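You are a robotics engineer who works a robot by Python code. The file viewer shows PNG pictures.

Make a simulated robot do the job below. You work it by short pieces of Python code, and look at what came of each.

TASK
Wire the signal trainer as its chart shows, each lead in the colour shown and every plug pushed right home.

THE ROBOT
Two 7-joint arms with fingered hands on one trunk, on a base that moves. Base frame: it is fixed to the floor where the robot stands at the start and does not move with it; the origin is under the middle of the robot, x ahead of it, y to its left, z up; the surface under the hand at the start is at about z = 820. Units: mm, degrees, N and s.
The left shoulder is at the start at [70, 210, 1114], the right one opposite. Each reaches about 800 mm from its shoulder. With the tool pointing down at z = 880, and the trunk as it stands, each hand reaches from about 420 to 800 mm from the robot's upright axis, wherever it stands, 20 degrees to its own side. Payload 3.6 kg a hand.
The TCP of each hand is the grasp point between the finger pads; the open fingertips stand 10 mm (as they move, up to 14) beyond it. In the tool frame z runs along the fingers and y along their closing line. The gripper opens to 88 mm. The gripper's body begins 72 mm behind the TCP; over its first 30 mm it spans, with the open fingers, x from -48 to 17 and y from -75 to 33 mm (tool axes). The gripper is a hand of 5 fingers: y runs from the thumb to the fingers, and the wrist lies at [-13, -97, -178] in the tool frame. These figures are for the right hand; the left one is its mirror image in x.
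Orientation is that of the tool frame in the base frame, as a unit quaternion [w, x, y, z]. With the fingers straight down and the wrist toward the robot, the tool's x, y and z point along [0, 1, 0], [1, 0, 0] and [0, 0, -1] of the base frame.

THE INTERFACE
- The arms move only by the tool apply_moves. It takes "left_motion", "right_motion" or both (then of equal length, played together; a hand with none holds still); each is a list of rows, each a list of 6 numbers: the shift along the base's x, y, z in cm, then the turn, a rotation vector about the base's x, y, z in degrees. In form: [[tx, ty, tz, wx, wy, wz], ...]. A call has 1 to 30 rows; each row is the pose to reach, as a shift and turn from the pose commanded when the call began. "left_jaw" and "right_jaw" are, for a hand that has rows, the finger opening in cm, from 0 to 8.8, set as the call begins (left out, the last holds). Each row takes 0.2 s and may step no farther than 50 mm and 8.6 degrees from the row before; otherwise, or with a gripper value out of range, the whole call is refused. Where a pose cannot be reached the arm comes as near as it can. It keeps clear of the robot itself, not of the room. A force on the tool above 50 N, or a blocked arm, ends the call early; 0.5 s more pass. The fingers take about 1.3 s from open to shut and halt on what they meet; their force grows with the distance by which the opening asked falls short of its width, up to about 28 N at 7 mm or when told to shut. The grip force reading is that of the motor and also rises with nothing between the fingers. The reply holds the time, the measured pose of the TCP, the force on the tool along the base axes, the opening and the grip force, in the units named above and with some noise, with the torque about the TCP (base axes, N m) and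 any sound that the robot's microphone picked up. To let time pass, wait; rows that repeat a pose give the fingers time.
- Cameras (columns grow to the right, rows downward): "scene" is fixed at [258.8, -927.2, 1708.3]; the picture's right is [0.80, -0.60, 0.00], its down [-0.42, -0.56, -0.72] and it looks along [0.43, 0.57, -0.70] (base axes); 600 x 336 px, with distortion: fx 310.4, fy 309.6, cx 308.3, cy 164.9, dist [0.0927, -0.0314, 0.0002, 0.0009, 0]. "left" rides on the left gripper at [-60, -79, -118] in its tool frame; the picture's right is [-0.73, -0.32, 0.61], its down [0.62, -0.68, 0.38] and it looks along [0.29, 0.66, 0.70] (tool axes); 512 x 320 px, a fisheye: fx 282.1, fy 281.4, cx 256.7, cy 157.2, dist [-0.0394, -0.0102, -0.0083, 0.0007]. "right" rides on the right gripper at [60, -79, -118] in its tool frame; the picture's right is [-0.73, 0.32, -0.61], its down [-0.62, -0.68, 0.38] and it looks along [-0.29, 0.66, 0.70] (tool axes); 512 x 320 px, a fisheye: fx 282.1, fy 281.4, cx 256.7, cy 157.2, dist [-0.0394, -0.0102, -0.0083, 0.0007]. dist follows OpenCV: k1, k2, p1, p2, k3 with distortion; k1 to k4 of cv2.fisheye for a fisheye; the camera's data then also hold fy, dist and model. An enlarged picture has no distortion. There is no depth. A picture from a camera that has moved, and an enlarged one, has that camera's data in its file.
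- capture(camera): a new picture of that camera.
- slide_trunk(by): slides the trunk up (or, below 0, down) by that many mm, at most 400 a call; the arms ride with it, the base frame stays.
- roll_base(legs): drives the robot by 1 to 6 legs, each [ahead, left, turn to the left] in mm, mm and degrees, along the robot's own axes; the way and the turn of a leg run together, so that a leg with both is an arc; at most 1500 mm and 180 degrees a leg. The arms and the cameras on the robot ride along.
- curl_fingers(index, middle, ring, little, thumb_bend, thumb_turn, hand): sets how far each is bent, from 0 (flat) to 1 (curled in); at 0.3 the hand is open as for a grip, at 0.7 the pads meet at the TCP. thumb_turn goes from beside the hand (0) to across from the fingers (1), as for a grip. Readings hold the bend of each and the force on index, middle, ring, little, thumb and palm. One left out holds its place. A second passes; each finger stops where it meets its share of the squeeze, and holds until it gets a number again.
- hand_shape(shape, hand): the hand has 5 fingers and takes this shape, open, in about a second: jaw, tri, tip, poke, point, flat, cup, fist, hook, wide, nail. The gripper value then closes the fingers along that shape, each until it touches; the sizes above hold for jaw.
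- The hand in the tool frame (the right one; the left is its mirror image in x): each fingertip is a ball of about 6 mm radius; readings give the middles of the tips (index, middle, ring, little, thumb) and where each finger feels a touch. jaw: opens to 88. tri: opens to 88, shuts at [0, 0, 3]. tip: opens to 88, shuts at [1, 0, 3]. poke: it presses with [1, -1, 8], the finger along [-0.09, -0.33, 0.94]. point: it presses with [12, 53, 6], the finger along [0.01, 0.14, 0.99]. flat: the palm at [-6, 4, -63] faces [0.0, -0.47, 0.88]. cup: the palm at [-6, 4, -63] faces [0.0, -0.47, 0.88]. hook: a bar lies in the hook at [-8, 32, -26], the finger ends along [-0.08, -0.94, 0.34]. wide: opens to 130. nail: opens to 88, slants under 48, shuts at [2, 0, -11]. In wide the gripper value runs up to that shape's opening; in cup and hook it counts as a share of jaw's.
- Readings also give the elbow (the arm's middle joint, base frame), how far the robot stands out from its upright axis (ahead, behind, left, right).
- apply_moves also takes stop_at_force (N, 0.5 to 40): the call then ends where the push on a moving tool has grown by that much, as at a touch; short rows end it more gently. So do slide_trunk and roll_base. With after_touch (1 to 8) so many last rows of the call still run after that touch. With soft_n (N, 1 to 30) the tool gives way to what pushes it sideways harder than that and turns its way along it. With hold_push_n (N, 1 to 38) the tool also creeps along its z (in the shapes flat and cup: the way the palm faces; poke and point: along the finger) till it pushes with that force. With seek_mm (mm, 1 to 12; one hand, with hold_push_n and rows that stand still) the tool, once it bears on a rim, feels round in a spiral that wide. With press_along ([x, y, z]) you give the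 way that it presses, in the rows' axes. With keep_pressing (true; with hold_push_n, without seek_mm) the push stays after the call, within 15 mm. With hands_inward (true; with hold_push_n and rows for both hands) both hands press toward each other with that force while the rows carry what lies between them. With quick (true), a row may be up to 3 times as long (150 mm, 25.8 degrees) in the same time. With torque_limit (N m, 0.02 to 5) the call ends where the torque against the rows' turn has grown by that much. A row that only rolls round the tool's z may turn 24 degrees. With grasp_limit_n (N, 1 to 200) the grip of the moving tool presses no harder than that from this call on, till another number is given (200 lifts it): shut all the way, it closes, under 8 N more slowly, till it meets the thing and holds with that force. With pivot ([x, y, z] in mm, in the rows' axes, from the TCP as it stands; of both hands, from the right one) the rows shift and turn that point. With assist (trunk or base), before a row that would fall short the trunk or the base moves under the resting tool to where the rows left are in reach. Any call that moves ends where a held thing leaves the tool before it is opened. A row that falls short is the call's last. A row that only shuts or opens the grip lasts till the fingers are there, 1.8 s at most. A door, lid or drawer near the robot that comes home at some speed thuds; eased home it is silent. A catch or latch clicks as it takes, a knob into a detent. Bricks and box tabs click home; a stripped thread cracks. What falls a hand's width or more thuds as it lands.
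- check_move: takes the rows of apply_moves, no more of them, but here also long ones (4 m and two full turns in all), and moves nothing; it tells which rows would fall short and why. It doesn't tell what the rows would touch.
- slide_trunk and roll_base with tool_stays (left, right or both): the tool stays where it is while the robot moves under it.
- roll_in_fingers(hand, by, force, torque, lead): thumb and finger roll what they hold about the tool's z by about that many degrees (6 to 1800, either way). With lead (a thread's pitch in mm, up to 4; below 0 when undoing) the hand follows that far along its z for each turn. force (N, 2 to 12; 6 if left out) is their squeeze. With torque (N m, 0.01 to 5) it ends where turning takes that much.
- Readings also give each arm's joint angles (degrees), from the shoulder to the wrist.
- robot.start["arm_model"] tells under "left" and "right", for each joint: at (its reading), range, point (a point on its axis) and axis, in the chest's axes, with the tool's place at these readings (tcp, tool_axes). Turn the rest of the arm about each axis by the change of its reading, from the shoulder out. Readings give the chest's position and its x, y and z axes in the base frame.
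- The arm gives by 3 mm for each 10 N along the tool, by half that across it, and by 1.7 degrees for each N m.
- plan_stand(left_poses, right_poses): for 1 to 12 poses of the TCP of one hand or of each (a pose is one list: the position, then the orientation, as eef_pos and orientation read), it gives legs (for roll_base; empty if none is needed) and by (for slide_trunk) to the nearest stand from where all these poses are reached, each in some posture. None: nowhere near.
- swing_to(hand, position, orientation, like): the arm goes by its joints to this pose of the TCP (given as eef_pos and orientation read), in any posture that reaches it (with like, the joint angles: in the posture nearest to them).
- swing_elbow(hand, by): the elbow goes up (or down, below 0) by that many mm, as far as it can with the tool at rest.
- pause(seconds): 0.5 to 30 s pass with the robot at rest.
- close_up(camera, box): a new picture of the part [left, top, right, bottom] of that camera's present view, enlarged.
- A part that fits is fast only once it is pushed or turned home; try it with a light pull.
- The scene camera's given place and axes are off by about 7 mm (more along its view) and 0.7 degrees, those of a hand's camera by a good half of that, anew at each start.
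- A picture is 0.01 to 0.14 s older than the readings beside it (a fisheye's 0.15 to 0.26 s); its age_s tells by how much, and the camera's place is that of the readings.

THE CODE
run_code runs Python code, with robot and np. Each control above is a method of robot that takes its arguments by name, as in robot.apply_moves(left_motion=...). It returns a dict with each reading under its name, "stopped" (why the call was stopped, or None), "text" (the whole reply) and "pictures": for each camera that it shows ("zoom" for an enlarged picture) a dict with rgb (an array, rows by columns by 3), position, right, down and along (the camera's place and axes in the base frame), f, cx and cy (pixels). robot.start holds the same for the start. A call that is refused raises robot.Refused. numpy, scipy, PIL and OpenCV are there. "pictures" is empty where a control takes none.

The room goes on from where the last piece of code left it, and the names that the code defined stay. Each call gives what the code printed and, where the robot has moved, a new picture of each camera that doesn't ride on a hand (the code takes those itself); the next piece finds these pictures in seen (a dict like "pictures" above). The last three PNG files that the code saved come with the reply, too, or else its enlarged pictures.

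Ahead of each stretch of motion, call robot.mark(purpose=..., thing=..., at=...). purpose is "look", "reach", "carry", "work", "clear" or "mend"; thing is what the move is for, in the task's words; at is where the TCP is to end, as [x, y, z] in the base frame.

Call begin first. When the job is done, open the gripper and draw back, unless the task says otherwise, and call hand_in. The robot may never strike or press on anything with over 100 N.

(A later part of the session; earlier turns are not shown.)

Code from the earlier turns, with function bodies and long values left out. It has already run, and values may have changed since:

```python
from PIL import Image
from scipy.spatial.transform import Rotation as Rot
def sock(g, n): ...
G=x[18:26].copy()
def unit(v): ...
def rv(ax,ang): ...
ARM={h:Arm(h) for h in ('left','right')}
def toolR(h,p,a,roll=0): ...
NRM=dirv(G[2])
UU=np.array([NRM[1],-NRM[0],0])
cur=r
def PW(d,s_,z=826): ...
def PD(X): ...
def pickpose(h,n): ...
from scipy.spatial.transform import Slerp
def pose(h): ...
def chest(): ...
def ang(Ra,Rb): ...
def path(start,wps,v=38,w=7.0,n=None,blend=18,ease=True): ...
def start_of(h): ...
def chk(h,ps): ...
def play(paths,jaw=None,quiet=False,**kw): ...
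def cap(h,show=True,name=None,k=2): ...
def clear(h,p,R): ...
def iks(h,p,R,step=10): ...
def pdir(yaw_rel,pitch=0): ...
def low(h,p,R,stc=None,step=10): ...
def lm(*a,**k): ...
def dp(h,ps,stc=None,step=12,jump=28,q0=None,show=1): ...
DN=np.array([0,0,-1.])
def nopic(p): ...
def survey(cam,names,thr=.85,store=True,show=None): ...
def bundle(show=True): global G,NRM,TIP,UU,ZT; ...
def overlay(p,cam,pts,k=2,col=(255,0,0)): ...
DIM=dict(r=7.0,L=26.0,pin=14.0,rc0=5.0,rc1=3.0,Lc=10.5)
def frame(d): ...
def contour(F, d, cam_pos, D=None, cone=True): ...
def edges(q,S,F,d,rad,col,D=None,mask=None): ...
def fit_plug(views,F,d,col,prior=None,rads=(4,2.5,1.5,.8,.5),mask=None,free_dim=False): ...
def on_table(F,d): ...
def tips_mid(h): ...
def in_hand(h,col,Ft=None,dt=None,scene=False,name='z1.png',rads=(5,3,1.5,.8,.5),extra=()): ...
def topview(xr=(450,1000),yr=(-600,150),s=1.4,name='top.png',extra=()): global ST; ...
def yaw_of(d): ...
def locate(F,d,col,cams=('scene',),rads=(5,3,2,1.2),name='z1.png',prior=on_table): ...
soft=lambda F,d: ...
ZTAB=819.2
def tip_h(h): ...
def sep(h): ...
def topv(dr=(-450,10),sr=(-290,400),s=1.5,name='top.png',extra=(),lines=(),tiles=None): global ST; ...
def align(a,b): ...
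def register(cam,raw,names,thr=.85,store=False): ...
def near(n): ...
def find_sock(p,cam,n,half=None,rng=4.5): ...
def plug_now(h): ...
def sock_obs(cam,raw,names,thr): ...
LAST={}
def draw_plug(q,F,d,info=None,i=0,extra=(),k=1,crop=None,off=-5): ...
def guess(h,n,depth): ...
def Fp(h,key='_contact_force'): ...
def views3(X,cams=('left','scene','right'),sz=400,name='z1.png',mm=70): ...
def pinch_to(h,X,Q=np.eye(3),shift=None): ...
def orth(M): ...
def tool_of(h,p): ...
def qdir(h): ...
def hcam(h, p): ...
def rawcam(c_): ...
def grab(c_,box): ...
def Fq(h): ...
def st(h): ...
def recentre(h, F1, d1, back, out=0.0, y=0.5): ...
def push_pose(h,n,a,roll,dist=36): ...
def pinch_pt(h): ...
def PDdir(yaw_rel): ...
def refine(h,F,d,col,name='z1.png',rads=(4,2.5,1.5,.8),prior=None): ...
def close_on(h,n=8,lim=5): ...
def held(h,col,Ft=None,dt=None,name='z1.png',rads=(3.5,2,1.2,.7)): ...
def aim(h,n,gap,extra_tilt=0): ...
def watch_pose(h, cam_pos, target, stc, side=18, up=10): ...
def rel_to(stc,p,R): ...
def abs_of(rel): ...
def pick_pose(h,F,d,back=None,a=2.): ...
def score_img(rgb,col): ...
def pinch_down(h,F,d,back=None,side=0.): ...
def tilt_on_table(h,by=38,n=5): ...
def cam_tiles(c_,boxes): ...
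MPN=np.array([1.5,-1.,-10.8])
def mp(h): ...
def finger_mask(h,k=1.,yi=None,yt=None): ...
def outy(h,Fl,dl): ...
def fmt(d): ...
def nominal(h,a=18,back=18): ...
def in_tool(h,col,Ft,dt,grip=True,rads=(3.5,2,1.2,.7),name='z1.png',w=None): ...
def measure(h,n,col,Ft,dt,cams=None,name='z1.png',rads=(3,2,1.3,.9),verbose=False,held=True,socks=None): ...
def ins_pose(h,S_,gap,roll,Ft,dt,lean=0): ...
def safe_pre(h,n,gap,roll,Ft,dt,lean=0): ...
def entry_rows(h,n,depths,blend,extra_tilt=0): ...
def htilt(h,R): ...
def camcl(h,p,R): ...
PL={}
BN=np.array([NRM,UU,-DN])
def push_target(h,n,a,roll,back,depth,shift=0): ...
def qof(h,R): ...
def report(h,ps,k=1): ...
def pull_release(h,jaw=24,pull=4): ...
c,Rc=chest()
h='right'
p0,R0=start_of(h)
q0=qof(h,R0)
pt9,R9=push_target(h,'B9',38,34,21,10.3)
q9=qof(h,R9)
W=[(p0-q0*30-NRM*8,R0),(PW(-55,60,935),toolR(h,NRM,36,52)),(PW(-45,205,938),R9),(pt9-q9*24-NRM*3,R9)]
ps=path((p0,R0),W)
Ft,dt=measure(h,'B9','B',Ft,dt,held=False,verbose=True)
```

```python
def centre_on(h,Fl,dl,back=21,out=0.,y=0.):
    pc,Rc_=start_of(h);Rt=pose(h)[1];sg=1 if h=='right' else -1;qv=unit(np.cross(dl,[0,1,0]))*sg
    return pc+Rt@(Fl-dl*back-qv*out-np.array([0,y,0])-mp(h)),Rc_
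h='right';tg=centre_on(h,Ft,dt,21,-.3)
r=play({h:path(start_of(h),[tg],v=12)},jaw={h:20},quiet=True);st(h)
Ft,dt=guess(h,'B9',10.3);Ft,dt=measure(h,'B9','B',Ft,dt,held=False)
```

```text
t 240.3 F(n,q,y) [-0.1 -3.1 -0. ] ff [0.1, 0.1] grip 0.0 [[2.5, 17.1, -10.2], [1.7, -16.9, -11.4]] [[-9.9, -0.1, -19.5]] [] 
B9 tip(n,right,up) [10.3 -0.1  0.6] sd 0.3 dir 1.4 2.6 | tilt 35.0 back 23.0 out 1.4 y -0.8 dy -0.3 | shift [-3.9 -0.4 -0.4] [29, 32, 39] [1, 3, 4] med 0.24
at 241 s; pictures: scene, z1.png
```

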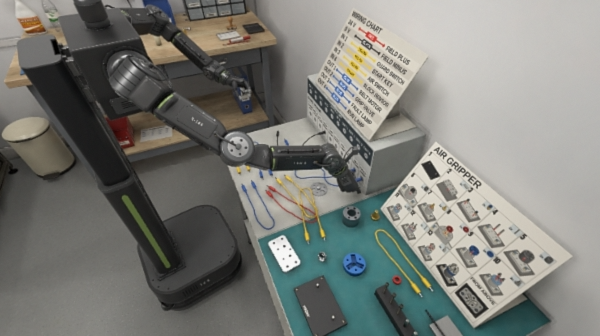

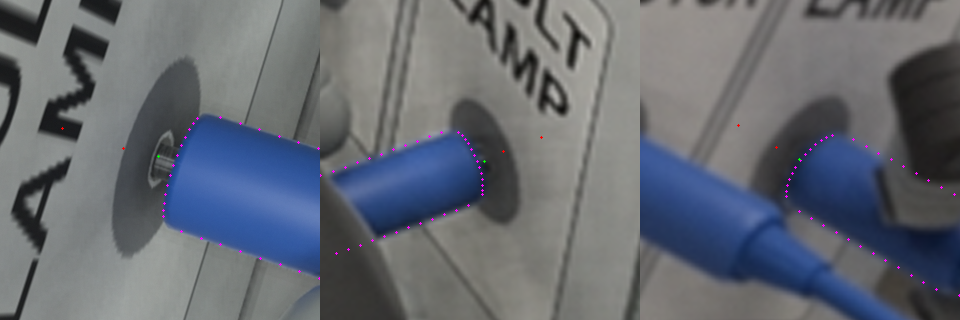

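```python
h='right';print(cur['right_touch'],cur['right_finger forces'])
def regrip_pose(h,a,roll,back,out=0.,y=0.,dy=0.):
    # commanded pose with the pinch on the measured plug (LAST), at the given tilt and roll about the socket's axis
    F,d=LAST['F'],LAST['d'];pc,Rc_=start_of(h);pt,Rt=pose(h);R=toolR(h,NRM,a,roll);sg=1 if h=='right' else -1
    R=rv(qof(h,R),-np.radians(dy)*sg)@R
    X=F-d*back-qof(h,R)*out-R[:,1]*y
    return pc+(X-R@mp(h))-(pt+LAST['shift']),R@Rt.T@Rc_
for a,ro in ((28,34),(28,27),(28,24),(29,26)):
    tg=regrip_pose(h,a,ro,21);pp=tg[0]+NRM*9
    print(a,ro,lm(h,pp,tg[1]),camcl(h,tg[0]+LAST['shift']+NRM*6,tg[1]),htilt(h,tg[1]),chk(h,[(pp,tg[1])])[:60])
print(htilt(h,regrip_pose(h,28,27,21,dy=5)[1]),htilt(h,pose(h)[1]),chest()[0])
```

```text
[None, [-9.9, -0.1, -19.5], None, None, None] [0.1, 1.6, 0.1, 0.1, 0.1, 0.1]
28 34 -1 15 (np.float64(28.02410441337209), np.float64(0.008037567089489855)) every row is in reach
right fingertips at the last pose, as 
28 27 14 15 (np.float64(28.02410441337209), np.float64(0.008037567089486431)) every row is in reach
right fingertips at the last pose, as 
28 24 21 15 (np.float64(28.024104413372086), np.float64(0.008037567089486115)) every row is in reach
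right fingertips at the last pose, as 
29 26 21 17 (np.float64(29.02409065479068), np.float64(0.0027909870948802005)) every row is in reach
right fingertips at the last pose, as 
(np.float64(28.050399628438083), np.float64(5.001594447780533)) (np.float64(37.97580208457589), np.float64(0.04414984708338076)) [ 261.1  159.2 1278.2]
at 241 s; pictures: scene
```

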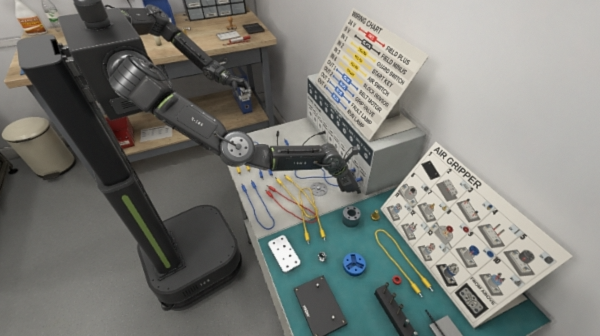

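```python
h='right';LAST['d']=unit(NRM+UU*.012+np.array([0,0,.02]));LAST['F']=sock(G,'B9')-LAST['d']*3.4
tg=regrip_pose(h,29,26,21,out=-.3,dy=3)
r=play({h:path(start_of(h),[tg],w=5)},quiet=True);st(h)
Ft,dt=guess(h,'B9',10.3);Ft,dt=measure(h,'B9','B',Ft,dt,held=False);print(htilt(h,pose(h)[1]),camcl(h,pose(h)[0]+LAST['shift'],pose(h)[1]),cur['right_joint angles'])
```

```text
t 243.1 F(n,q,y) [-0.6 -0.8  1.3] ff [0.0, 0.0] grip 0.1 [[2.5, 17.1, -10.2], [2.1, -16.9, -12.2]] [[-10.6, -0.8, -20.6]] [] 
B9 tip(n,right,up) [10.4 -0.1  0.4] sd 0.3 dir 1.4 2.1 | tilt 26.7 back 20.9 out -1.2 y -1.9 dy 3.1 | shift [-3.5  0.1  1. ] [30, 18, 35] [0, 2, 4] med 0.16
(np.float64(29.21008740838652), np.float64(2.780297308269874)) 30 [42.3, 42.1, -29.3, 38.5, 39.9, -51.2, 99.6]
at 243 s; pictures: scene, z1.png
```

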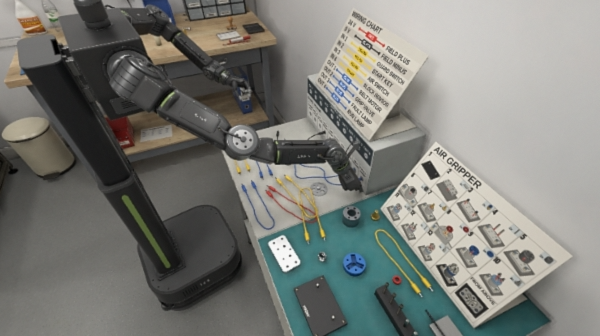

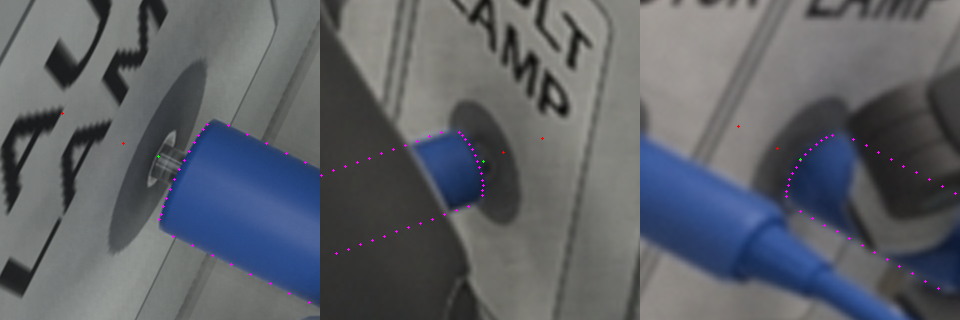

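```python
h='right';tg=centre_on(h,Ft,dt,21,0,0)
robot.mark(purpose='work',thing='press the blue plug home in FAULT LAMP',at=[float(x) for x in tg[0]+NRM*4])
r=play({h:[tg]*5},jaw={h:0},grasp_limit_n=22,quiet=True);st(h)
f=Fq(h);p0,R0=start_of(h);lat=(qdir(h)*f[1]+pose(h)[1][:,1]*f[2])*.35
r=play({h:[(p0+NRM*x+lat,R0) for x in (2.5,5,7.5,9.5)]},quiet=True);st(h)
Ft,dt=guess(h,'B9',13);Ft,dt=measure(h,'B9','B',Ft,dt)
```

```text
t 244.6 F(n,q,y) [-0.2 -1.   1.8] ff [10.9, 8.8] grip 16.4 [[3.0, 7.2, -9.9], [2.5, -10.7, -12.5]] [[2.3, 5.9, -9.8], [1.5, -7.3, -11.7]] [] 
t 246.0 F(n,q,y) [-12.5  -0.1  -1.4] ff [20.0, 20.8] grip 22.1 [[2.8, 6.4, -10.5], [1.1, -10.1, -12.9]] [[3.2, 4.8, -11.5], [1.2, -6.8, -12.7]] ['heard: snap'] 
B9 tip(n,right,up) [13.3  0.1  0.5] sd 0.3 dir -1.7 3.0 | tilt 27.2 back 18.8 out -1.6 y -0.2 dy -0.3 | shift [-3.9 -0.8  0.2] [27, 16, 33] [1, 2, 4] med 0.20
at 246 s; pictures: scene, z1.png
```

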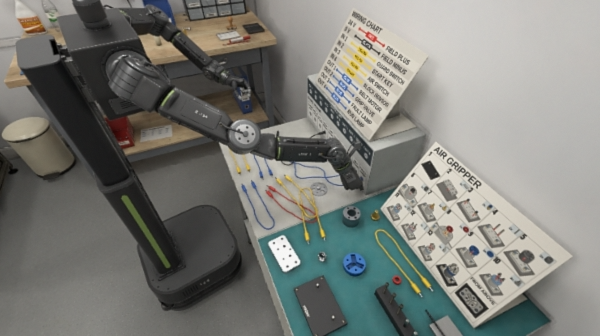

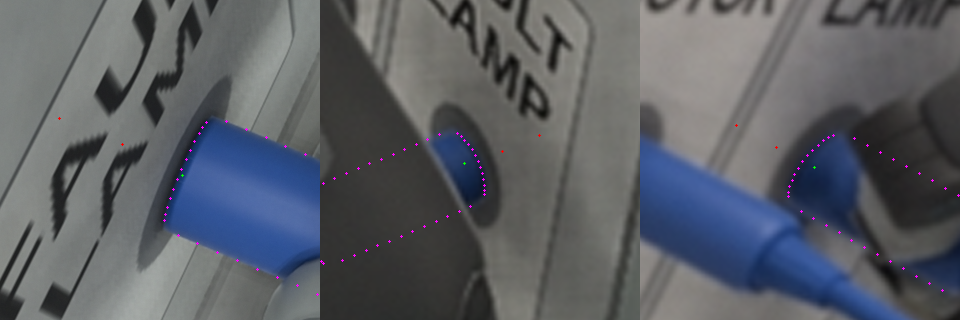

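```python
h='right';p0,R0=start_of(h)
r=play({h:[(p0+NRM*x,R0) for x in (1,1.9)]},quiet=True);st(h)
Ft,dt=guess(h,'B9',13.4);Ft,dt=measure(h,'B9','B',Ft,dt)
pull_release(h,20,5)
def nail_pose(h,F,d,back=19,a=24,yo=0,side=0.):
    d=unit([d[0],d[1],0]);R=toolR(h,rv([0,0,1],np.radians(yo))@d,a);sg=1 if h=='right' else -1
    return np.array([F[0],F[1],ZTAB+8.5])-d*back-R@(MPN*[sg,1,1])+R[:,1]*side,R
F,d=PL['Y2a'];pp,RR=nail_pose(h,F,d,18,24,-8,1)
p0,R0=start_of(h);q0=qof(h,R0)
W=[(p0-q0*28-NRM*8,R0),(PW(-110,215,945),Slerp([0,1],Rot.from_matrix([R0,RR]))(.3).as_matrix()),(pp+[0,0,75]-UU*-20,RR),(pp+[0,0,32],RR)]
ps=path((p0,R0),W);print(len(ps));report(h,ps);print(chk(h,ps));dp(h,ps+[(pp,RR)],q0=np.array(cur['right_joint angles']));
```

```text
t 246.8 F(n,q,y) [-16.6  -0.1  -0.5] ff [21.4, 20.5] grip 21.4 [[2.8, 6.4, -10.5], [0.1, -9.6, -12.9]] [[2.6, 5.5, -10.7], [0.2, -6.5, -12.4]] [] 
B9 tip(n,right,up) [13.4 -0.1  0.5] sd 0.4 dir -1.7 3.0 | tilt 27.2 back 17.6 out -1.1 y -0.2 dy -0.4 | shift [-5.4  0.2  0.4] [28, 14, 34] [0, 2, 4] med 0.16
pull 2.7 N [19.1, 16.5]
18
[(51, 10, 39), (71, 26, 39), (85, 44, 41), (98, 62, 33), (112, 79, 30), (118, 95, 31), (115, 108, 34), (111, 120, 37), (107, 132, 39), (103, 145, 42), (99, 158, 41), (95, 171, 38), (91, 185, 38), (86, 200, 35), (82, 214, 33), (68, 225, 34), (47, 226, 37), (35, 226, 38)]
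every row is in reach
right fingertips at the last pose, as now bent (base frame): [[651.0, -213.0, 860.0], [630.0, -232.0, 884.0], [626.0, -247.0, 884.0], [624.0, -258.0, 886.0], [618.0, -211.0, 862.0]]
margin 36
[[ 52.  51. -64.  41.  62. -45. 108.]
 [ 41.  71. -59.  73.  60. -42. 106.]
 [ -2.  80. -22.  93.  59. -31.  87.]
 [-24.  61.  11. 100.  61. -40.  50.]
 [-30.  49.  18. 107.  69. -45.  12.]
 [-15.  70. -27.  99.  68. -11.  25.]]
at 250 s; pictures: scene, z1.png
```

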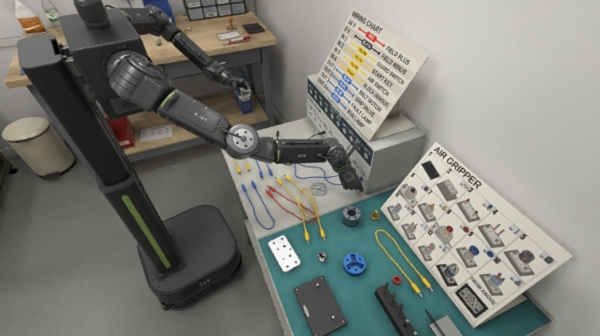

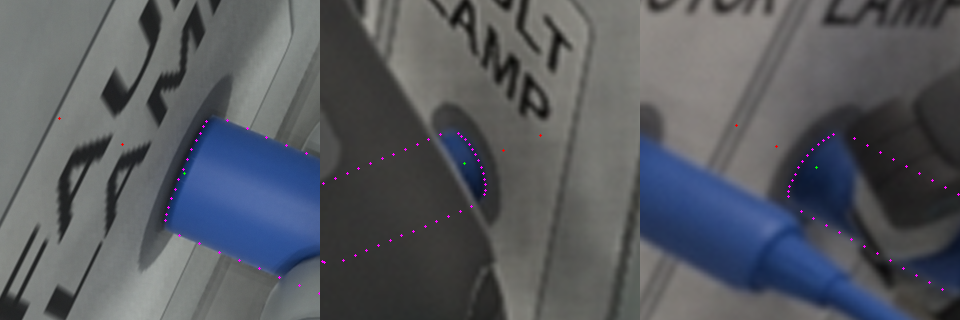

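```python
h='right'
robot.mark(purpose='reach',thing='yellow lead for GUARD SWITCH',at=[float(x) for x in pp])
r=play({h:ps},jaw={h:20})
F2,d2,info=refine(h,F,d,'Y',name='z1.png')
Fr,dr,_=refine(h,*PL['Rb'],'R',name=None)
views3(F-d*18,sz=450,mm=130,name='z2.png');print(tip_h(h))
```

```text
t 254.0 stopped=None
 right pos [636.6, -208.5, 850.1] F [0.0, 0.8, -0.7] M [-0.03, -0.02, 0.0] w 20.2 grip 0.0 q [-2.9, 81.8, -44.7, 105.1, 32.9, -5.6, 70.3]
 >right joints allow a turn about the tool's z of: [190.0, 0.0]
moved by [ 1.37  1.19 -0.78] yaw 92.0 -> 92.2 pitch 0.7 {'n': [18], 'inl': 18, 'med': 0.33}
moved by [ 1.36  1.31 -0.89] yaw 106.1 -> 106.3 pitch 0.4 {'n': [42], 'inl': 33, 'med': 0.32}
[40.9, 64.1, 65.0, 66.1, 42.5]
at 254 s; pictures: scene, z1.png, z2.png
```

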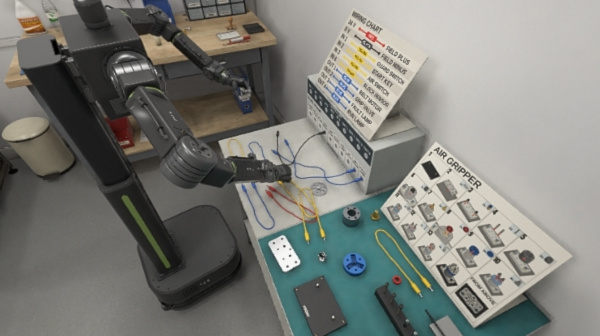

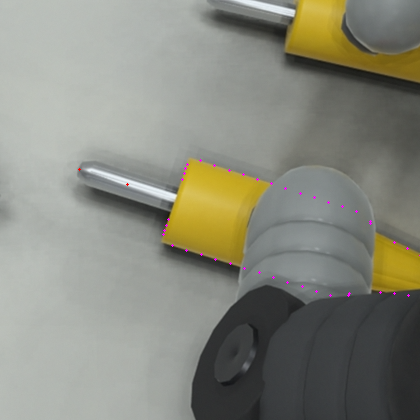

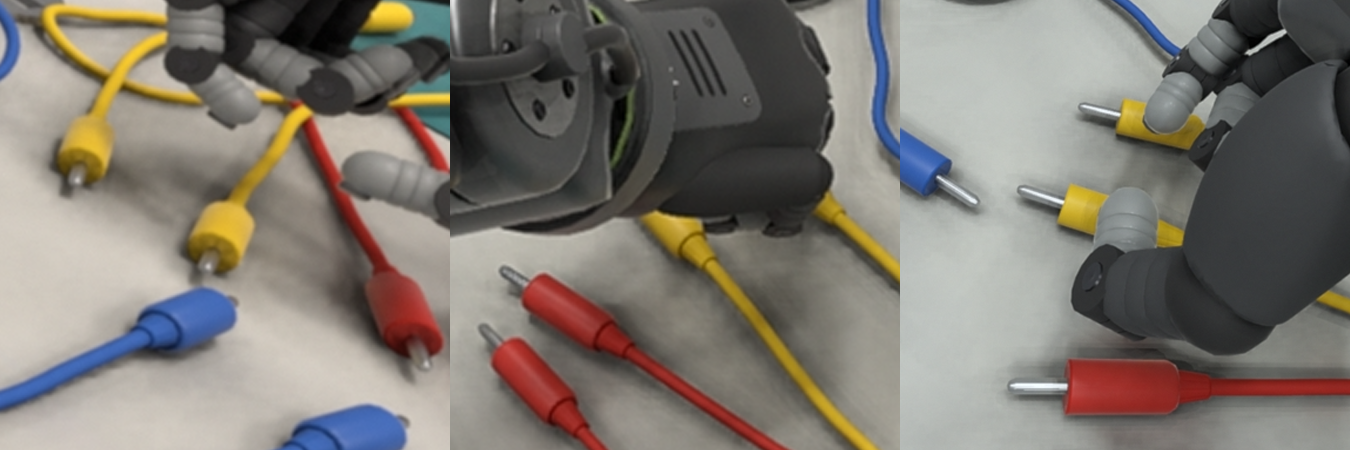

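```python
h='right';pp,RR=nail_pose(h,F2,d2,18,24,-8,.8)
def hangR(h,pitch,yaw_y=0,a=24):
    # pin pitched up from the hand's own side direction; yaw_y turns the closing line about the vertical
    sg=1 if h=='right' else -1;R=toolR(h,pdir(90*sg+yaw_y),a);return rv(R[:,1],np.radians(pitch)*sg)@R
for R in (hangR(h,42),hangR(h,100,-10)):
    pin=R@nominal(h,24)[1];print(BN@pin,BN@R[:,1])
Ftn,dtn=nominal(h,24,18)
pre=ins_pose(h,sock(G,'B5'),12,62,Ftn,dtn,3);print(camcl(h,*pre),clear(h,*pre),lm(h,*pre),htilt(h,pre[1]))
Rtop=hangR(h,100,-10)
def mid(Ra,Rb,t): return Slerp([0,1],Rot.from_matrix([Ra,Rb]))(t).as_matrix()
st0=(pp+[0,0,21],RR)
W1=[(PW(-258,85,935),hangR(h,38,3)),(PW(-245,100,1130),hangR(h,85,-5)),(PW(-238,70,1300),Rtop)]
psa=path(st0,W1,v=42,w=8)
top2=PW(-252,-190,1300);psx=[(W1[-1][0]+(top2-W1[-1][0])*t,Rtop) for t in np.r_[np.arange(1,7)/6.5,1]]
W2=[(PW(-252,-186,1266),Rtop),(PW(-250,-20,1100),mid(Rtop,pre[1],.35)),(PW(-190,50,1000),mid(Rtop,pre[1],.68)),(pre[0]-NRM*28+UU*8+[0,0,16],pre[1]),pre]
psb=path((top2,Rtop),W2,v=40,w=8)
allp=psa+psx+psb;print(len(psa),len(psx),len(psb));report(h,allp,2)
dp(h,allp,q0=np.array(cur['right_joint angles']));
print(chk(h,[(pp,RR)]+(psa+psx+psb)[1::2])[:600])
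```

```text
[ 0.   -0.74  0.67] [ 1.  0. -0.]
[-0.03  0.17  0.98] [0.98 0.17 0.  ]
41 (24, 32) 41 (np.float64(27.0), np.float64(6.555049610945729e-16))
17 7 18
[(35, 225, 39), (63, 222, 37), (89, 219, 34), (132, 216, 24), (148, 195, 20), (165, 201, 21), (209, 229, 23), (268, 259, 26), (302, 278, 21), (302, 282, 10), (302, 286, 3), (302, 290, 1), (283, 282, 3), (247, 261, 3), (224, 246, 5), (204, 225, 10), (184, 187, 17), (148, 182, 26), (112, 141, 38), (68, 91, 42), (30, 43, 42)]
every row is in reach
right fingertips at the last pose, as now bent (base frame): [[860.0, -212.0, 860.0], [837.0, -219.0, 887.0], [822.0, -213.0, 889.0], [811.0, -211.0, 890.0], [862.0, -198.0, 890.0]]
at 254 s; pictures: scene
```

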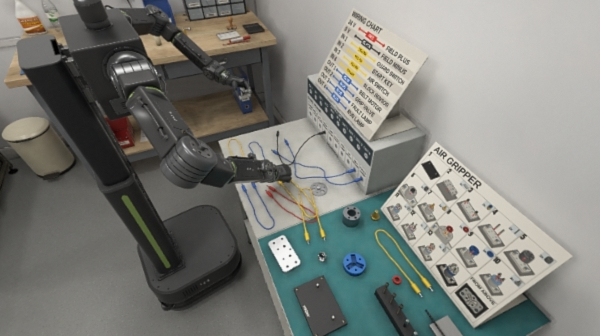

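```python
for P_ in (PW(-238,70,1300),PW(-252,-190,1300),PW(-250,-20,1100)):
    print(PD(P_).round())
    for pit in (60,75,90,105):
        print(' ',pit,[(yy,lm(h,P_,hangR(h,pit,yy),step=15)) for yy in (-50,-35,-20,-5,10,25)])
print(low(h,top2,Rtop));print(low(h,pp,RR), cur['right_joint angles'])
```

```text
[-238.   70. 1300.]
  60 [(-50, -1), (-35, 4), (-20, 15), (-5, 27), (10, 13), (25, -1)]
  75 [(-50, -1), (-35, 4), (-20, 15), (-5, 26), (10, 19), (25, 4)]
  90 [(-50, -1), (-35, 4), (-20, 14), (-5, 25), (10, 22), (25, 7)]
  105 [(-50, 1), (-35, 7), (-20, 14), (-5, 23), (10, 25), (25, 10)]
[-252. -190. 1300.]
  60 [(-50, -1), (-35, -1), (-20, -1), (-5, 0), (10, 10), (25, 22)]
  75 [(-50, -1), (-35, -1), (-20, -1), (-5, -1), (10, 9), (25, 21)]
  90 [(-50, -1), (-35, -1), (-20, -1), (-5, 1), (10, 10), (25, 20)]
  105 [(-50, 5), (-35, 1), (-20, 1), (-5, 5), (10, 11), (25, 20)]
[-250.  -20. 1100.]
  60 [(-50, -1), (-35, 4), (-20, 12), (-5, 22), (10, 30), (25, 17)]
  75 [(-50, 6), (-35, 11), (-20, 18), (-5, 27), (10, 21), (25, 11)]
  90 [(-50, 15), (-35, 19), (-20, 25), (-5, 30), (10, 19), (25, 9)]
  105 [(-50, 25), (-35, 27), (-20, 29), (-5, 25), (10, 17), (25, 7)]
(np.float64(2.2451591604874466), array([  65.97,   65.91,  -85.99,  141.75,  -56.17,  -54.97, -132.35]), array([ 206.92, -477.54,  -58.84]), array([ 303.17, -202.49,  -86.25]))
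(np.float64(45.09508476409978), array([-20.9 ,  63.36, -15.06,  98.52,  71.77, -18.28,  15.13]), array([  42.47, -480.22, -144.15]), array([ 284.57, -433.45, -301.83])) [-2.9, 81.8, -44.7, 105.1, 32.9, -5.6, 70.3]
at 254 s; pictures: none, as the robot has not moved
```

```python
Rt1=hangR(h,92,0);Rt2=hangR(h,92,22)
W1=[(PW(-258,85,935),hangR(h,36,3)),(PW(-245,100,1130),hangR(h,80,0)),(PW(-238,70,1300),Rt1)]
psa=path(st0,W1,v=42,w=8)
psx=[(W1[-1][0]+(top2-W1[-1][0])*t,mid(Rt1,Rt2,t)) for t in np.r_[np.arange(1,7)/6.5,1]]
W2=[(PW(-252,-186,1266),Rt2),(PW(-250,-20,1100),mid(Rt2,pre[1],.38)),(PW(-190,50,1000),mid(Rt2,pre[1],.7)),(pre[0]-NRM*28+UU*8+[0,0,16],pre[1]),pre]
psb=path((top2,Rt2),W2,v=40,w=8)
allp=psa+psx+psb;print(len(psa),len(psx),len(psb));report(h,allp,2)
dp(h,allp,jump=35);
print(chk(h,[(pp,RR)]+allp[1::2])[:600])
print([round(np.degrees(np.arcsin((R@dtn)[2]))) for p,R in psb])
```

```text
16 7 18
[(36, 225, 38), (66, 222, 37), (96, 219, 33), (146, 215, 23), (167, 197, 17), (194, 210, 18), (255, 239, 23), (311, 270, 26), (323, 275, 25), (323, 275, 19), (323, 272, 17), (323, 261, 18), (279, 250, 19), (250, 241, 18), (226, 225, 21), (204, 200, 25), (167, 191, 31), (132, 165, 39), (91, 117, 42), (45, 66, 45), (24, 32, 41)]
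margin 16
[[-23.  73. -18. 102.  90. -12.   8.]
 [-25.  46.  28.  93. 142. -61.  -3.]
 [ -4.  36.  36. 119. 126. -50.  52.]
 [  6.  37.  -4. 125. 120. -33.  48.]
 [-29.  54.  19. 112. 108. -38.  76.]
 [ 62.  50. -94.  59. 109. -34. 115.]]
margin 9
[[-23.  73. -18. 102.  90. -12.   8.]
 [-25.  46.  28.  93. 142. -61.  -3.]
 [ -4.  36.  36. 119. 126. -50.  52.]
 [  6.  37.  -4. 125. 120. -33.  48.]
 [-29.  54.  19. 112. 108. -38.  76.]
 [ 29.  23.   4.  59.  41. -72. 103.]]
every row is in reach
right fingertips at the last pose, as now bent (base frame): [[849.0, -213.0, 866.0], [825.0, -219.0, 894.0], [811.0, -214.0, 896.0], [799.0, -212.0, 897.0], [850.0, -199.0, 896.0]]
[88, 86, 81, 75, 70, 64, 58, 52, 45, 39, 32, 26, 20, 14, 8, 3, 2, 1]
at 254 s; pictures: scene
```

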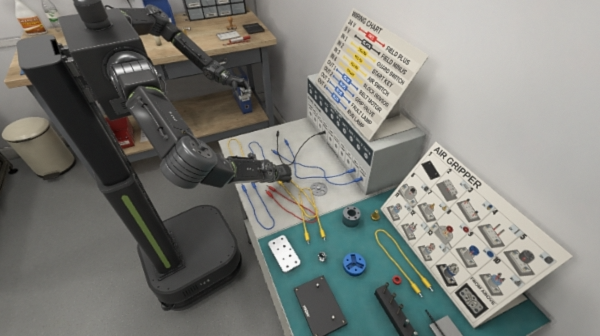

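```python
def nail_down(h,pp,RR,jaw=16):
    pt,Rt=pose(h);pc,Rc_=start_of(h);off=pc-pt;off[2]=0;z0=pt[2]-pp[2]
    Rn=RR@Rt.T@Rc_ if ang(RR,Rt)>2 else Rc_
    zs=[z for z in (z0-8,z0-14) if z>13]+[12,7,3.5,1,-1,-2.5,-4]
    r=play({h:[(pp+off+[0,0,z],Rn) for z in zs]},jaw={h:jaw},stop_at_force=3,quiet=True);print('tips',tip_h(h),cur.get(h+'_touch'),bool(r['stopped']),cur[h+'_contact_force'])
    return r
r=nail_down(h,pp,RR,16)
Ft,dt=in_tool(h,'Y',pose(h)[1].T@(F2-pose(h)[0]),pose(h)[1].T@d2,grip=False)
views3(F-d*18,sz=450,mm=100,name='z2.png')
```

```text
tips [6.4, 28.9, 30.5, 31.6, 8.3] None True [0.1, 0.1, 0.4]
hand cam: tilt 24.0 back 18.0 out 0.4 y 0.5 dy -7.0 {'n': [25], 'inl': 25, 'med': 0.21}
at 257 s; pictures: scene, z1.png, z2.png
```

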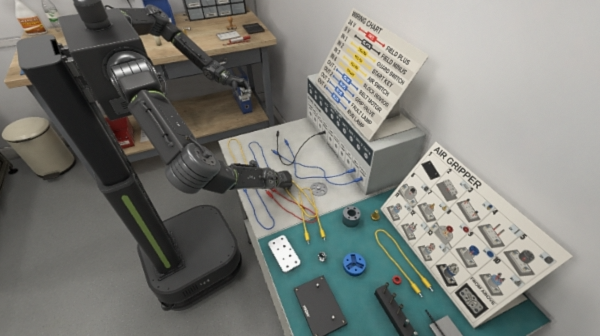

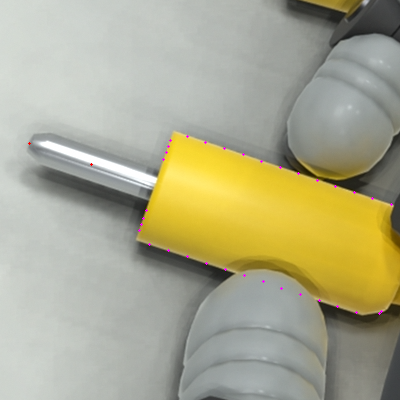

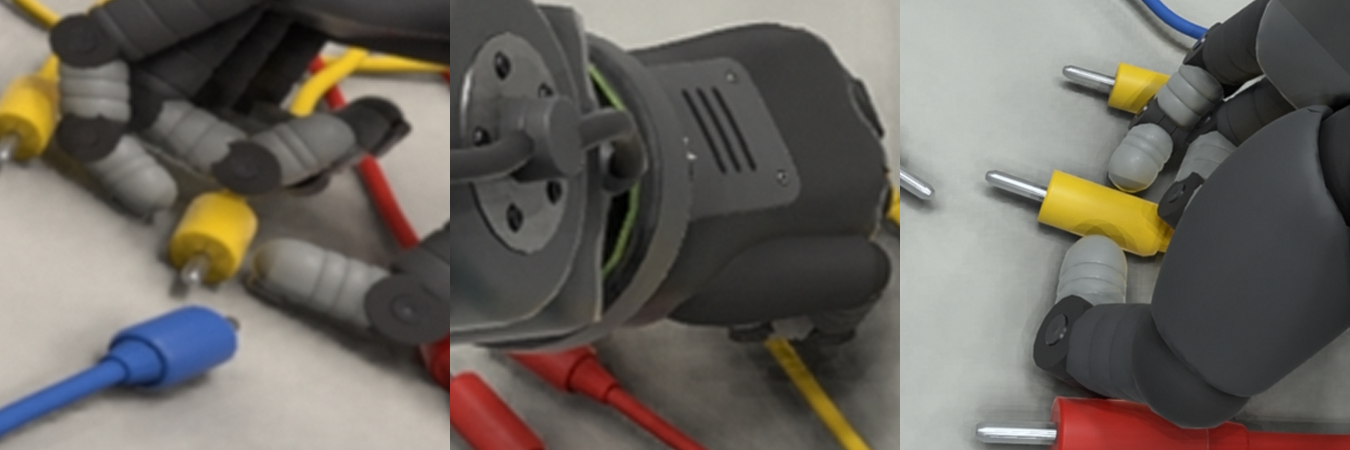

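```python
h='right';close_on(h,6,5)
robot.mark(purpose='carry',thing='yellow lead to GUARD SWITCH',at=[float(x) for x in pre[0]])
p0,R0=start_of(h);r=play({h:[(p0+[0,0,z],R0) for z in (5,13,21)]},quiet=True);st(h)
Ft,dt=in_tool(h,'Y',*nominal(h,24,18))
```

```text
t 259.7 F(n,q,y) [-0.   3.3 -0. ] ff [5.1, 5.0] grip 4.8 [[2.6, 9.1, -10.4], [2.4, -11.9, -13.1]] [[1.0, 5.9, -9.8], [1.0, -8.9, -11.6]] [] 
tips [7.8, 10.1]
t 261.6 F(n,q,y) [ 0.  -0.4  0.1] ff [3.3, 3.2] grip 4.9 [[2.6, 9.1, -10.4], [2.2, -12.2, -11.9]] [[2.8, 5.7, -10.8], [2.4, -7.1, -12.0]] [] 
hand cam: tilt 23.0 back 18.3 out -0.1 y 0.3 dy -6.9 {'n': [30], 'inl': 29, 'med': 0.23}
at 262 s; pictures: scene, z1.png
```

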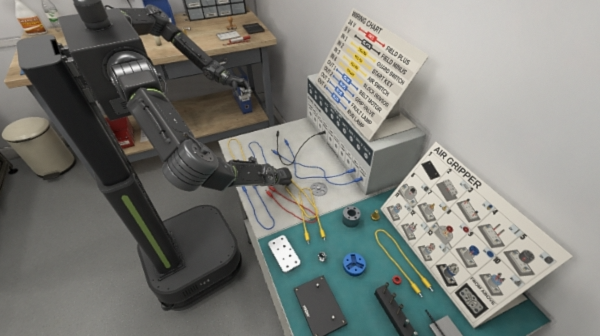

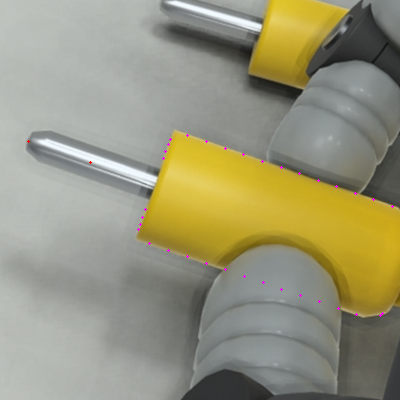

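```python
def Rh(h,a,roll,dy=0):
    R=toolR(h,NRM,a,roll);return rv(qof(h,R),-np.radians(dy)*(1 if h=='right' else -1))@R
def tip_pose(h,n,gap,R,Ft,dt,shift=0): return sock(G,n)-NRM*gap-R@(Ft+dt*DIM['pin'])-shift,R
h='right';pre=tip_pose(h,'B5',9,Rh(h,25,62,-3),Ft,dt,BN.T@[-3,0,0]);print(camcl(h,*pre),htilt(h,pre[1]),BN@pre[1]@dt)
psa=path(start_of(h),W1,v=42,w=8)
W2=[(PW(-252,-186,1266),Rt2),(PW(-250,-20,1100),mid(Rt2,pre[1],.38)),(PW(-190,50,1000),mid(Rt2,pre[1],.7)),(pre[0]-NRM*28+UU*8+[0,0,16],pre[1]),pre]
psb=path((top2,Rt2),W2,v=40,w=8)
r=play({h:psa});
Image.fromarray(rawcam('scene')['rgb'][60:300,150:450]).resize((900,720),Image.LANCZOS).save('z1.png');cap('left')
```

```text
27 (np.float64(25.000000000000004), np.float64(-2.9986294095020343)) [ 1.   -0.    0.08]
t 265.5 stopped=None
 right pos [660.9, -212.4, 1296.8] F [-1.2, -0.6, 0.4] M [0.03, 0.0, 0.0] w 8.2 grip 4.7 q [40.5, 109.5, -66.4, 115.8, 57.5, 57.1, 140.4]
 >right_touch: [[2.7, 5.3, -11.3], -, -, -, [3.7, -6.3, -11.6]]
 >right joints allow a turn about the tool's z of: [20.0, -50.0]
at 267 s; pictures: scene, z1.png, left.png
```

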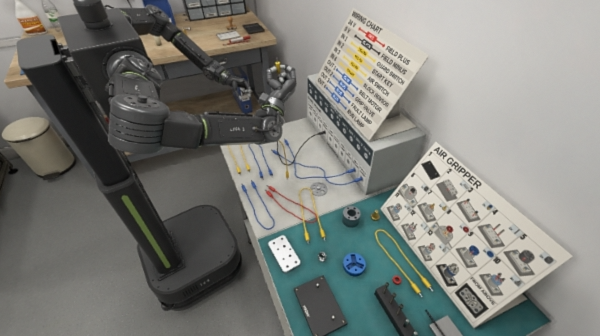

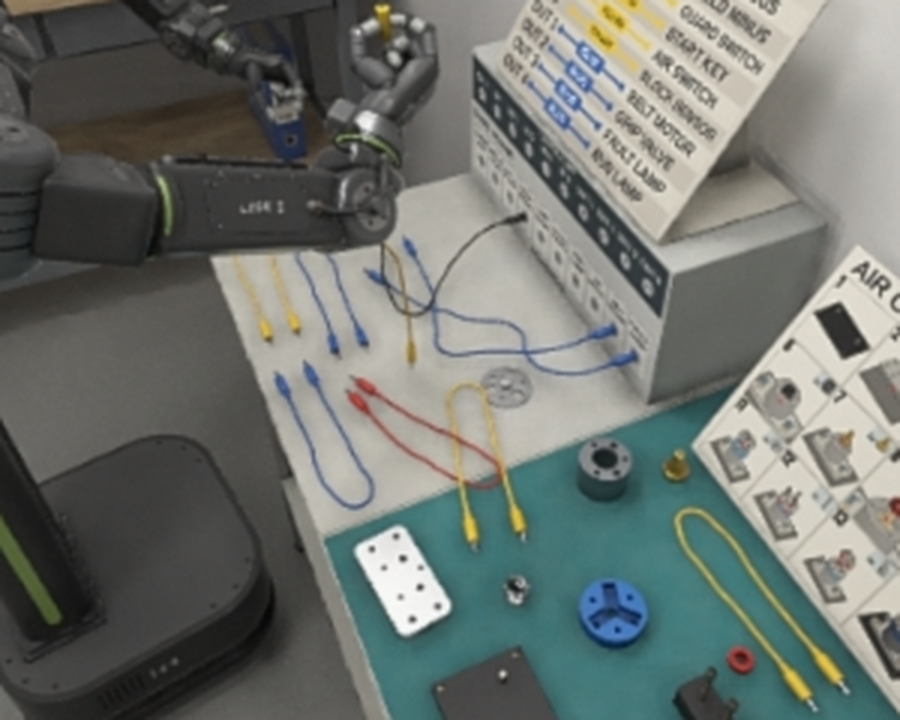

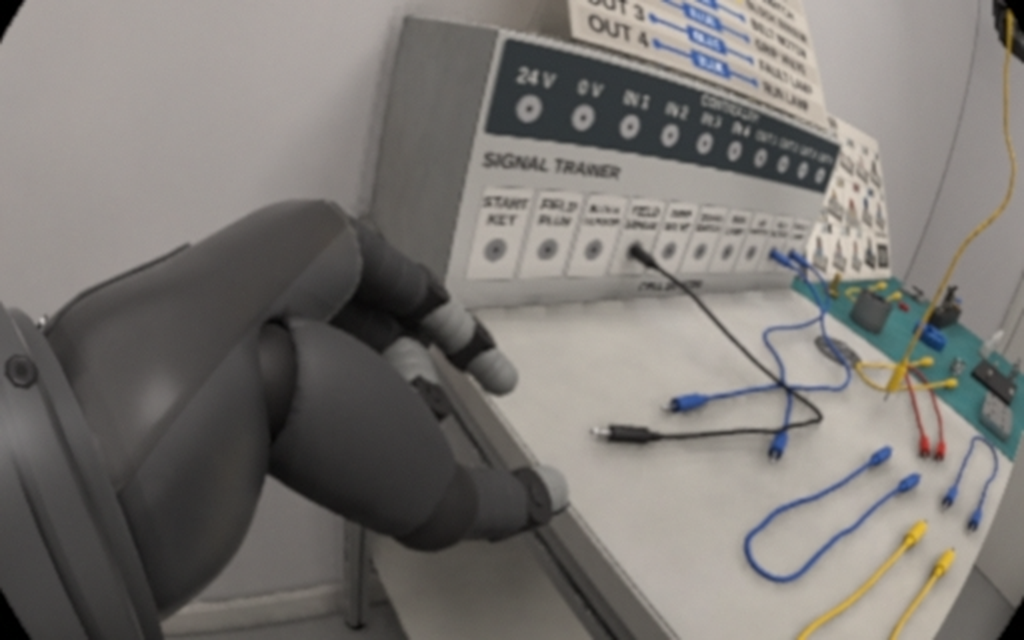

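```python
h='right';t_=chk(h,psx+psb);print(t_[:500])
if t_.startswith('every row'):
    r=play({h:psx+psb})
    LAST['shift']=BN.T@[-3,0,0];LAST['h']=h
    Ft,dt=measure(h,'B5','Y',Ft,dt,verbose=True);topv()
```

```text
right hand would fall short: row 21, 22, 23, 24, 25 (row 21: joint 1, 7 at its end (1 is at the shoulder); short by 7.0 mm and 1.0 degrees; another posture of the arm reaches the last pose; with assist the robot looks for a place from which the rows are in reach)
right fingertips at the last pose, as now bent (base frame): [[866.0, -211.0, 861.0], [839.0, -226.0, 886.0], [825.0, -221.0, 889.0], [814.0, -218.0, 889.0], [869.0, -203.0, 879.0]]
at 268 s; pictures: scene
```

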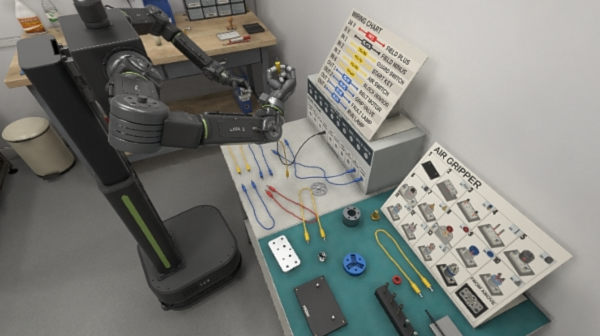

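```python
h='right';p,R=pose(h);c,Rc=chest();print(cur['right_elbow'],c)
for a in sorted(iks(h,p,R,10),key=lambda a:a[2][2]): print(round(a[0]),a[1].round(0),(c+Rc@a[2]).round(0))
for k in (6,12,18):
    print('row',k);p,R=(psx+psb)[k]
    for a in sorted(iks(h,p,R,15),key=lambda a:a[2][2]): print(round(a[0]),a[1].round(0),(c+Rc@a[2]).round(0))
```

```text
[271.0, -346.9, 1343.0] [ 261.   159.4 1277.6]
5 [  14.   19.   50.  115.  -73.   76. -116.] [ 406. -176. 1008.]
5 [ 14.  19.  50. 115. 107. -76.  64.] [ 406. -176. 1008.]
13 [   7.   25.   46.  115.  -67.   68. -119.] [ 373. -201. 1013.]
13 [  7.  25.  46. 115. 113. -68.  61.] [ 373. -201. 1013.]
21 [   1.   31.   44.  115.  -60.   60. -123.] [ 342. -226. 1024.]
21 [  1.  31.  44. 115. 120. -60.  57.] [ 342. -226. 1024.]
28 [  -6.   37.   42.  115.  -52.   53. -129.] [ 315. -250. 1042.]
28 [ -6.  37.  42. 115. 128. -53.  51.] [ 315. -250. 1042.]
3 [ 167.  137. -139.  115.  -42.   46. -137.] [ 290. -274. 1067.]
3 [ 167.  137. -139.  115.  138.  -46.   43.] [ 290. -274. 1067.]
29 [ -13.   43.   41.  115.  -42.   46. -137.] [ 290. -274. 1067.]
26 [-13.  43.  41. 115. 138. -46.  43.] [ 290. -274. 1067.]
8 [ 159.  131. -139.  115.  -30.   41. -147.] [ 271. -295. 1096.]
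8 [ 159.  131. -139.  115.  150.  -41.   33.] [ 271. -295. 1096.]
25 [ -21.   49.   41.  115.  -30.   41. -147.] [ 271. -295. 1096.]
14 [-21.  49.  41. 115. 150. -41.  33.] [ 271. -295. 1096.]
9 [ 150.  125. -138.  115.  -15.   38. -160.] [ 256. -313. 1130.]
12 [ -30.   55.   42.  115.  -15.   38. -160.] [ 256. -313. 1130.]
2 [ 125.  113. -127.  115. -162.  -38.   -8.] [ 244. -341. 1206.]
2 [ -55.   67.   53.  115. -162.  -38.   -8.] [ 244. -341. 1206.]
12 [ 105.  109. -114.  115.   32.   42.  160.] [ 246. -348. 1246.]
16 [ 105.  109. -114.  115. -148.  -42.  -20.] [ 246. -348. 1246.]
21 [ 79. 107. -95. 115.  44.  47. 151.] [ 254. -352. 1287.]
28 [  79.  107.  -95.  115. -136.  -47.  -29.] [ 254. -352. 1287.]
27 [ 51. 108. -74. 115.  54.  54. 143.] [ 268. -351. 1326.]
27 [  51.  108.  -74.  115. -126.  -54.  -37.] [ 268. -351. 1326.]
20 [ 28. 111. -58. 115.  62.  61. 138.] [ 287. -346. 1362.]
20 [  28.  111.  -58.  115. -118.  -61.  -42.] [ 287. -346. 1362.]
12 [ 12. 116. -48. 115.  68.  69. 134.] [ 311. -337. 1394.]
12 [  12.  116.  -48.  115. -112.  -69.  -46.] [ 311. -337. 1394.]
4 [ -1. 122. -43. 115.  74.  77. 131.] [ 338. -323. 1422.]
4 [  -1.  122.  -43.  115. -106.  -77.  -49.] [ 338. -323. 1422.]
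row 6
10 [  19.   -2.   15.  125.  -92.   71. -113.] [449. -50. 997.]
10 [ 19.  -2.  15. 125.  88. -71.  67.] [449. -50. 997.]
19 [  16.   10.    7.  125.  -86.   57. -114.] [ 434. -114.  997.]
19 [ 16.  10.   7. 125.  94. -57.  66.] [ 434. -114.  997.]
19 [  16.   23.   -0.  125.  -78.   44. -116.] [ 423. -177. 1015.]
19 [ 16.  23.  -0. 125. 102. -44.  64.] [ 423. -177. 1015.]
19 [  17.   36.   -8.  125.  -66.   31. -123.] [ 417. -233. 1047.]
19 [ 17.  36.  -8. 125. 114. -31.  57.] [ 417. -233. 1047.]
19 [  21.   49.  -18.  125.  -43.   19. -142.] [ 416. -280. 1093.]
19 [ 21.  49. -18. 125. 137. -19.  38.] [ 416. -280. 1093.]
19 [ 54.  70. -63. 125.  50.  22. 135.] [ 429. -333. 1212.]
19 [  54.   70.  -63.  125. -130.  -22.  -45.] [ 429. -333. 1212.]
19 [  93.   71. -107.  125.   70.   34.  120.] [ 442. -336. 1276.]
19 [  93.   71. -107.  125. -110.  -34.  -60.] [ 442. -336. 1276.]
7 [-59. 117.  39. 125.  80.  47. 114.] [ 459. -321. 1338.]
7 [ -59.  117.   39.  125. -100.  -47.  -66.] [ 459. -321. 1338.]
6 [ 121.   63. -141.  125.   80.   47.  114.] [ 459. -321. 1338.]
6 [ 121.   63. -141.  125. -100.  -47.  -66.] [ 459. -321. 1338.]
19 [-47. 128.  21. 125.  88.  60. 112.] [ 478. -292. 1394.]
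19 [-47. 128.  21. 125. -92. -60. -67.] [ 478. -292. 1394.]
7 [-41. 140.  10. 125.  94.  74. 113.] [ 498. -248. 1439.]
7 [-41. 140.  10. 125. -86. -74. -67.] [ 498. -248. 1439.]
row 12
12 [  -8.   16.   29.  123.  -84.   69. -111.] [ 304. -150.  986.]
12 [ -8.  16.  29. 123.  96. -69.  69.] [ 304. -150.  986.]
21 [ -14.   28.   24.  123.  -76.   56. -114.] [ 279. -203. 1013.]
21 [-14.  28.  24. 123. 104. -56.  66.] [ 279. -203. 1013.]
21 [ -20.   40.   19.  123.  -65.   43. -120.] [ 265. -253. 1052.]
21 [-20.  40.  19. 123. 115. -43.  60.] [ 265. -253. 1052.]
21 [ -25.   52.   15.  123.  -49.   32. -132.] [ 263. -296. 1100.]
21 [-25.  52.  15. 123. 131. -32.  48.] [ 263. -296. 1100.]
16 [ -31.   64.   12.  123.  -21.   24. -156.] [ 274. -330. 1155.]
5 [-31.  64.  12. 123. 159. -24.  24.] [ 274. -330. 1155.]
1 [-39.  77.  12. 123.  17.  23. 171.] [ 297. -351. 1211.]
1 [ -39.   77.   12.  123. -163.  -23.   -9.] [ 297. -351. 1211.]
21 [ 58.  92. -93. 123.  46.  31. 145.] [ 330. -359. 1267.]
21 [  58.   92.  -93.  123. -134.  -31.  -35.] [ 330. -359. 1267.]
21 [-31. 103. -12. 123.  63.  42. 132.] [ 370. -354. 1317.]
21 [ -31.  103.  -12.  123. -117.  -42.  -48.] [ 370. -354. 1317.]
21 [-39. 115. -12. 123.  75.  54. 126.] [ 416. -334. 1358.]
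21 [ -39.  115.  -12.  123. -105.  -54.  -54.] [ 416. -334. 1358.]
14 [-45. 128. -15. 123.  83.  67. 123.] [ 464. -302. 1388.]
14 [-45. 128. -15. 123. -97. -67. -57.] [ 464. -302. 1388.]
0 [-50. 140. -19. 123.  90.  81. 122.] [ 511. -260. 1404.]
0 [-50. 140. -19. 123. -90. -81. -58.] [ 511. -260. 1404.]
row 18
2 [  -4.   27.   28.  104. -110.   79.  -88.] [ 325. -202. 1009.]
2 [ -4.  27.  28. 104.  70. -79.  92.] [ 325. -202. 1009.]
14 [ -10.   37.   21.  104. -102.   67.  -85.] [ 304. -246. 1039.]
14 [-10.  37.  21. 104.  78. -67.  95.] [ 304. -246. 1039.]
26 [-15.  48.  15. 104. -94.  55. -83.] [ 293. -285. 1079.]
26 [-15.  48.  15. 104.  86. -55.  97.] [ 293. -285. 1079.]
38 [-19.  60.   9. 104. -86.  43. -83.] [ 294. -318. 1125.]
38 [-19.  60.   9. 104.  94. -43.  97.] [ 294. -318. 1125.]
40 [-21.  71.   1. 104. -74.  31. -86.] [ 307. -342. 1175.]
40 [-21.  71.   1. 104. 106. -31.  94.] [ 307. -342. 1175.]
40 [-15.  83. -14. 104. -54.  20. -99.] [ 329. -355. 1225.]
38 [-15.  83. -14. 104. 126. -20.  81.] [ 329. -355. 1225.]
4 [ -62.   95.   24.  104.  -11.   14. -134.] [ 361. -357. 1272.]
17 [ -49.  106.    1.  104. -138.  -17.    1.] [ 400. -348. 1313.]
10 [-51. 118.  -7. 104.  68.  27. 162.] [ 442. -328. 1344.]
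15 [ -51.  118.   -7.  104. -112.  -27.  -18.] [ 442. -328. 1344.]
0 [109.  19. 147. 104. 107.  75. 160.] [ 597. -174. 1348.]
0 [109.  19. 147. 104. -73. -75. -20.] [ 597. -174. 1348.]
11 [-55. 129. -14. 104.  82.  39. 157.] [ 486. -298. 1365.]
11 [-55. 129. -14. 104. -98. -39. -23.] [ 486. -298. 1365.]
7 [-59. 140. -20. 104.  91.  51. 156.] [ 529. -261. 1372.]
7 [-59. 140. -20. 104. -89. -51. -24.] [ 529. -261. 1372.]
at 268 s; pictures: none, as the robot has not moved
```

```python
h='right';q0=np.array(cur['right_joint angles']);c,Rc=chest();res_=[]
for yy in (10,22,30):
  for pit in (70,80,92,104):
    for z in (1300,1315):
        P_=PW(-252,-190,z);R=hangR(h,pit,yy)
        for a in iks(h,P_,R,8):
            if a[1][5]<-8 and a[1][4]>0 and a[0]>10 and a[1][1]<75 and a[1][1]>18:
                T=[]
                for t in np.linspace(0,1,13):
                    p,R2,_=ARM[h].fk(q0+(a[1]-q0)*t);T.append(np.r_[PD(c+Rc@p),np.degrees(np.arcsin((Rc@R2@dt)[2]))])
                T=np.array(T);lin=T[0,:3]+(T[-1,:3]-T[0,:3])*np.linspace(0,1,13)[:,None]
                res_.append((np.linalg.norm(T[:,:3]-lin,axis=1).max(),T[:,2].min(),T[:,3].min(),yy,pit,z,a[1].round(0),a[0],T))
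res_.sort(key=lambda a:a[0])
for a in res_[:12]: print(np.round(a[:6]),a[6],round(a[7]))
print(res_[0][8].round(0))
```

```text
[  50. 1296.   70.   10.   70. 1315.] [ 43.  71. -35. 134.  78. -13. 101.] 10
[  52. 1282.   79.   10.   80. 1300.] [ 26.  63. -24. 134.  74.  -9. 100.] 10
[  58. 1294.   70.   10.   70. 1315.] [ 34.  65. -23. 134.  80. -21.  96.] 10
[  63. 1280.   79.   10.   80. 1300.] [ 21.  56. -16. 134.  79. -16.  91.] 10
[  67. 1291.   70.   10.   70. 1315.] [ 29.  58. -15. 134.  80. -28.  93.] 10
[  69. 1273.   82.   10.   92. 1300.] [ 15.  47. -15. 133.  82. -10.  87.] 11
[  73. 1279.   79.   10.   80. 1300.] [ 18.  49. -11. 134.  80. -23.  87.] 10
[  77. 1289.   70.   10.   70. 1315.] [ 26.  51. -10. 134.  79. -35.  90.] 10
[  80. 1272.   82.   10.   92. 1300.] [ 13.  40. -10. 133.  83. -17.  82.] 11
[  83. 1277.   79.   10.   80. 1300.] [ 17.  42.  -6. 134.  80. -31.  84.] 10
[  86. 1271.   74.   10.  104. 1315.] [ 12.  33. -11. 133.  82. -12.  84.] 11
[  86. 1287.   70.   10.   70. 1315.] [ 25.  44.  -5. 134.  78. -43.  88.] 10
[[-244.   70. 1298.   83.]
 [-230.   48. 1297.   83.]
 [-218.   25. 1296.   84.]
 [-209.    1. 1296.   84.]
 [-203.  -23. 1296.   84.]
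 [-200.  -47. 1298.   84.]
 [-200.  -70. 1299.   83.]
 [-202.  -93. 1301.   82.]
 [-207. -115. 1304.   80.]
 [-215. -136. 1306.   78.]
 [-225. -156. 1309.   75.]
 [-238. -174. 1312.   73.]
 [-252. -190. 1315.   70.]]
at 268 s; pictures: none, as the robot has not moved
```

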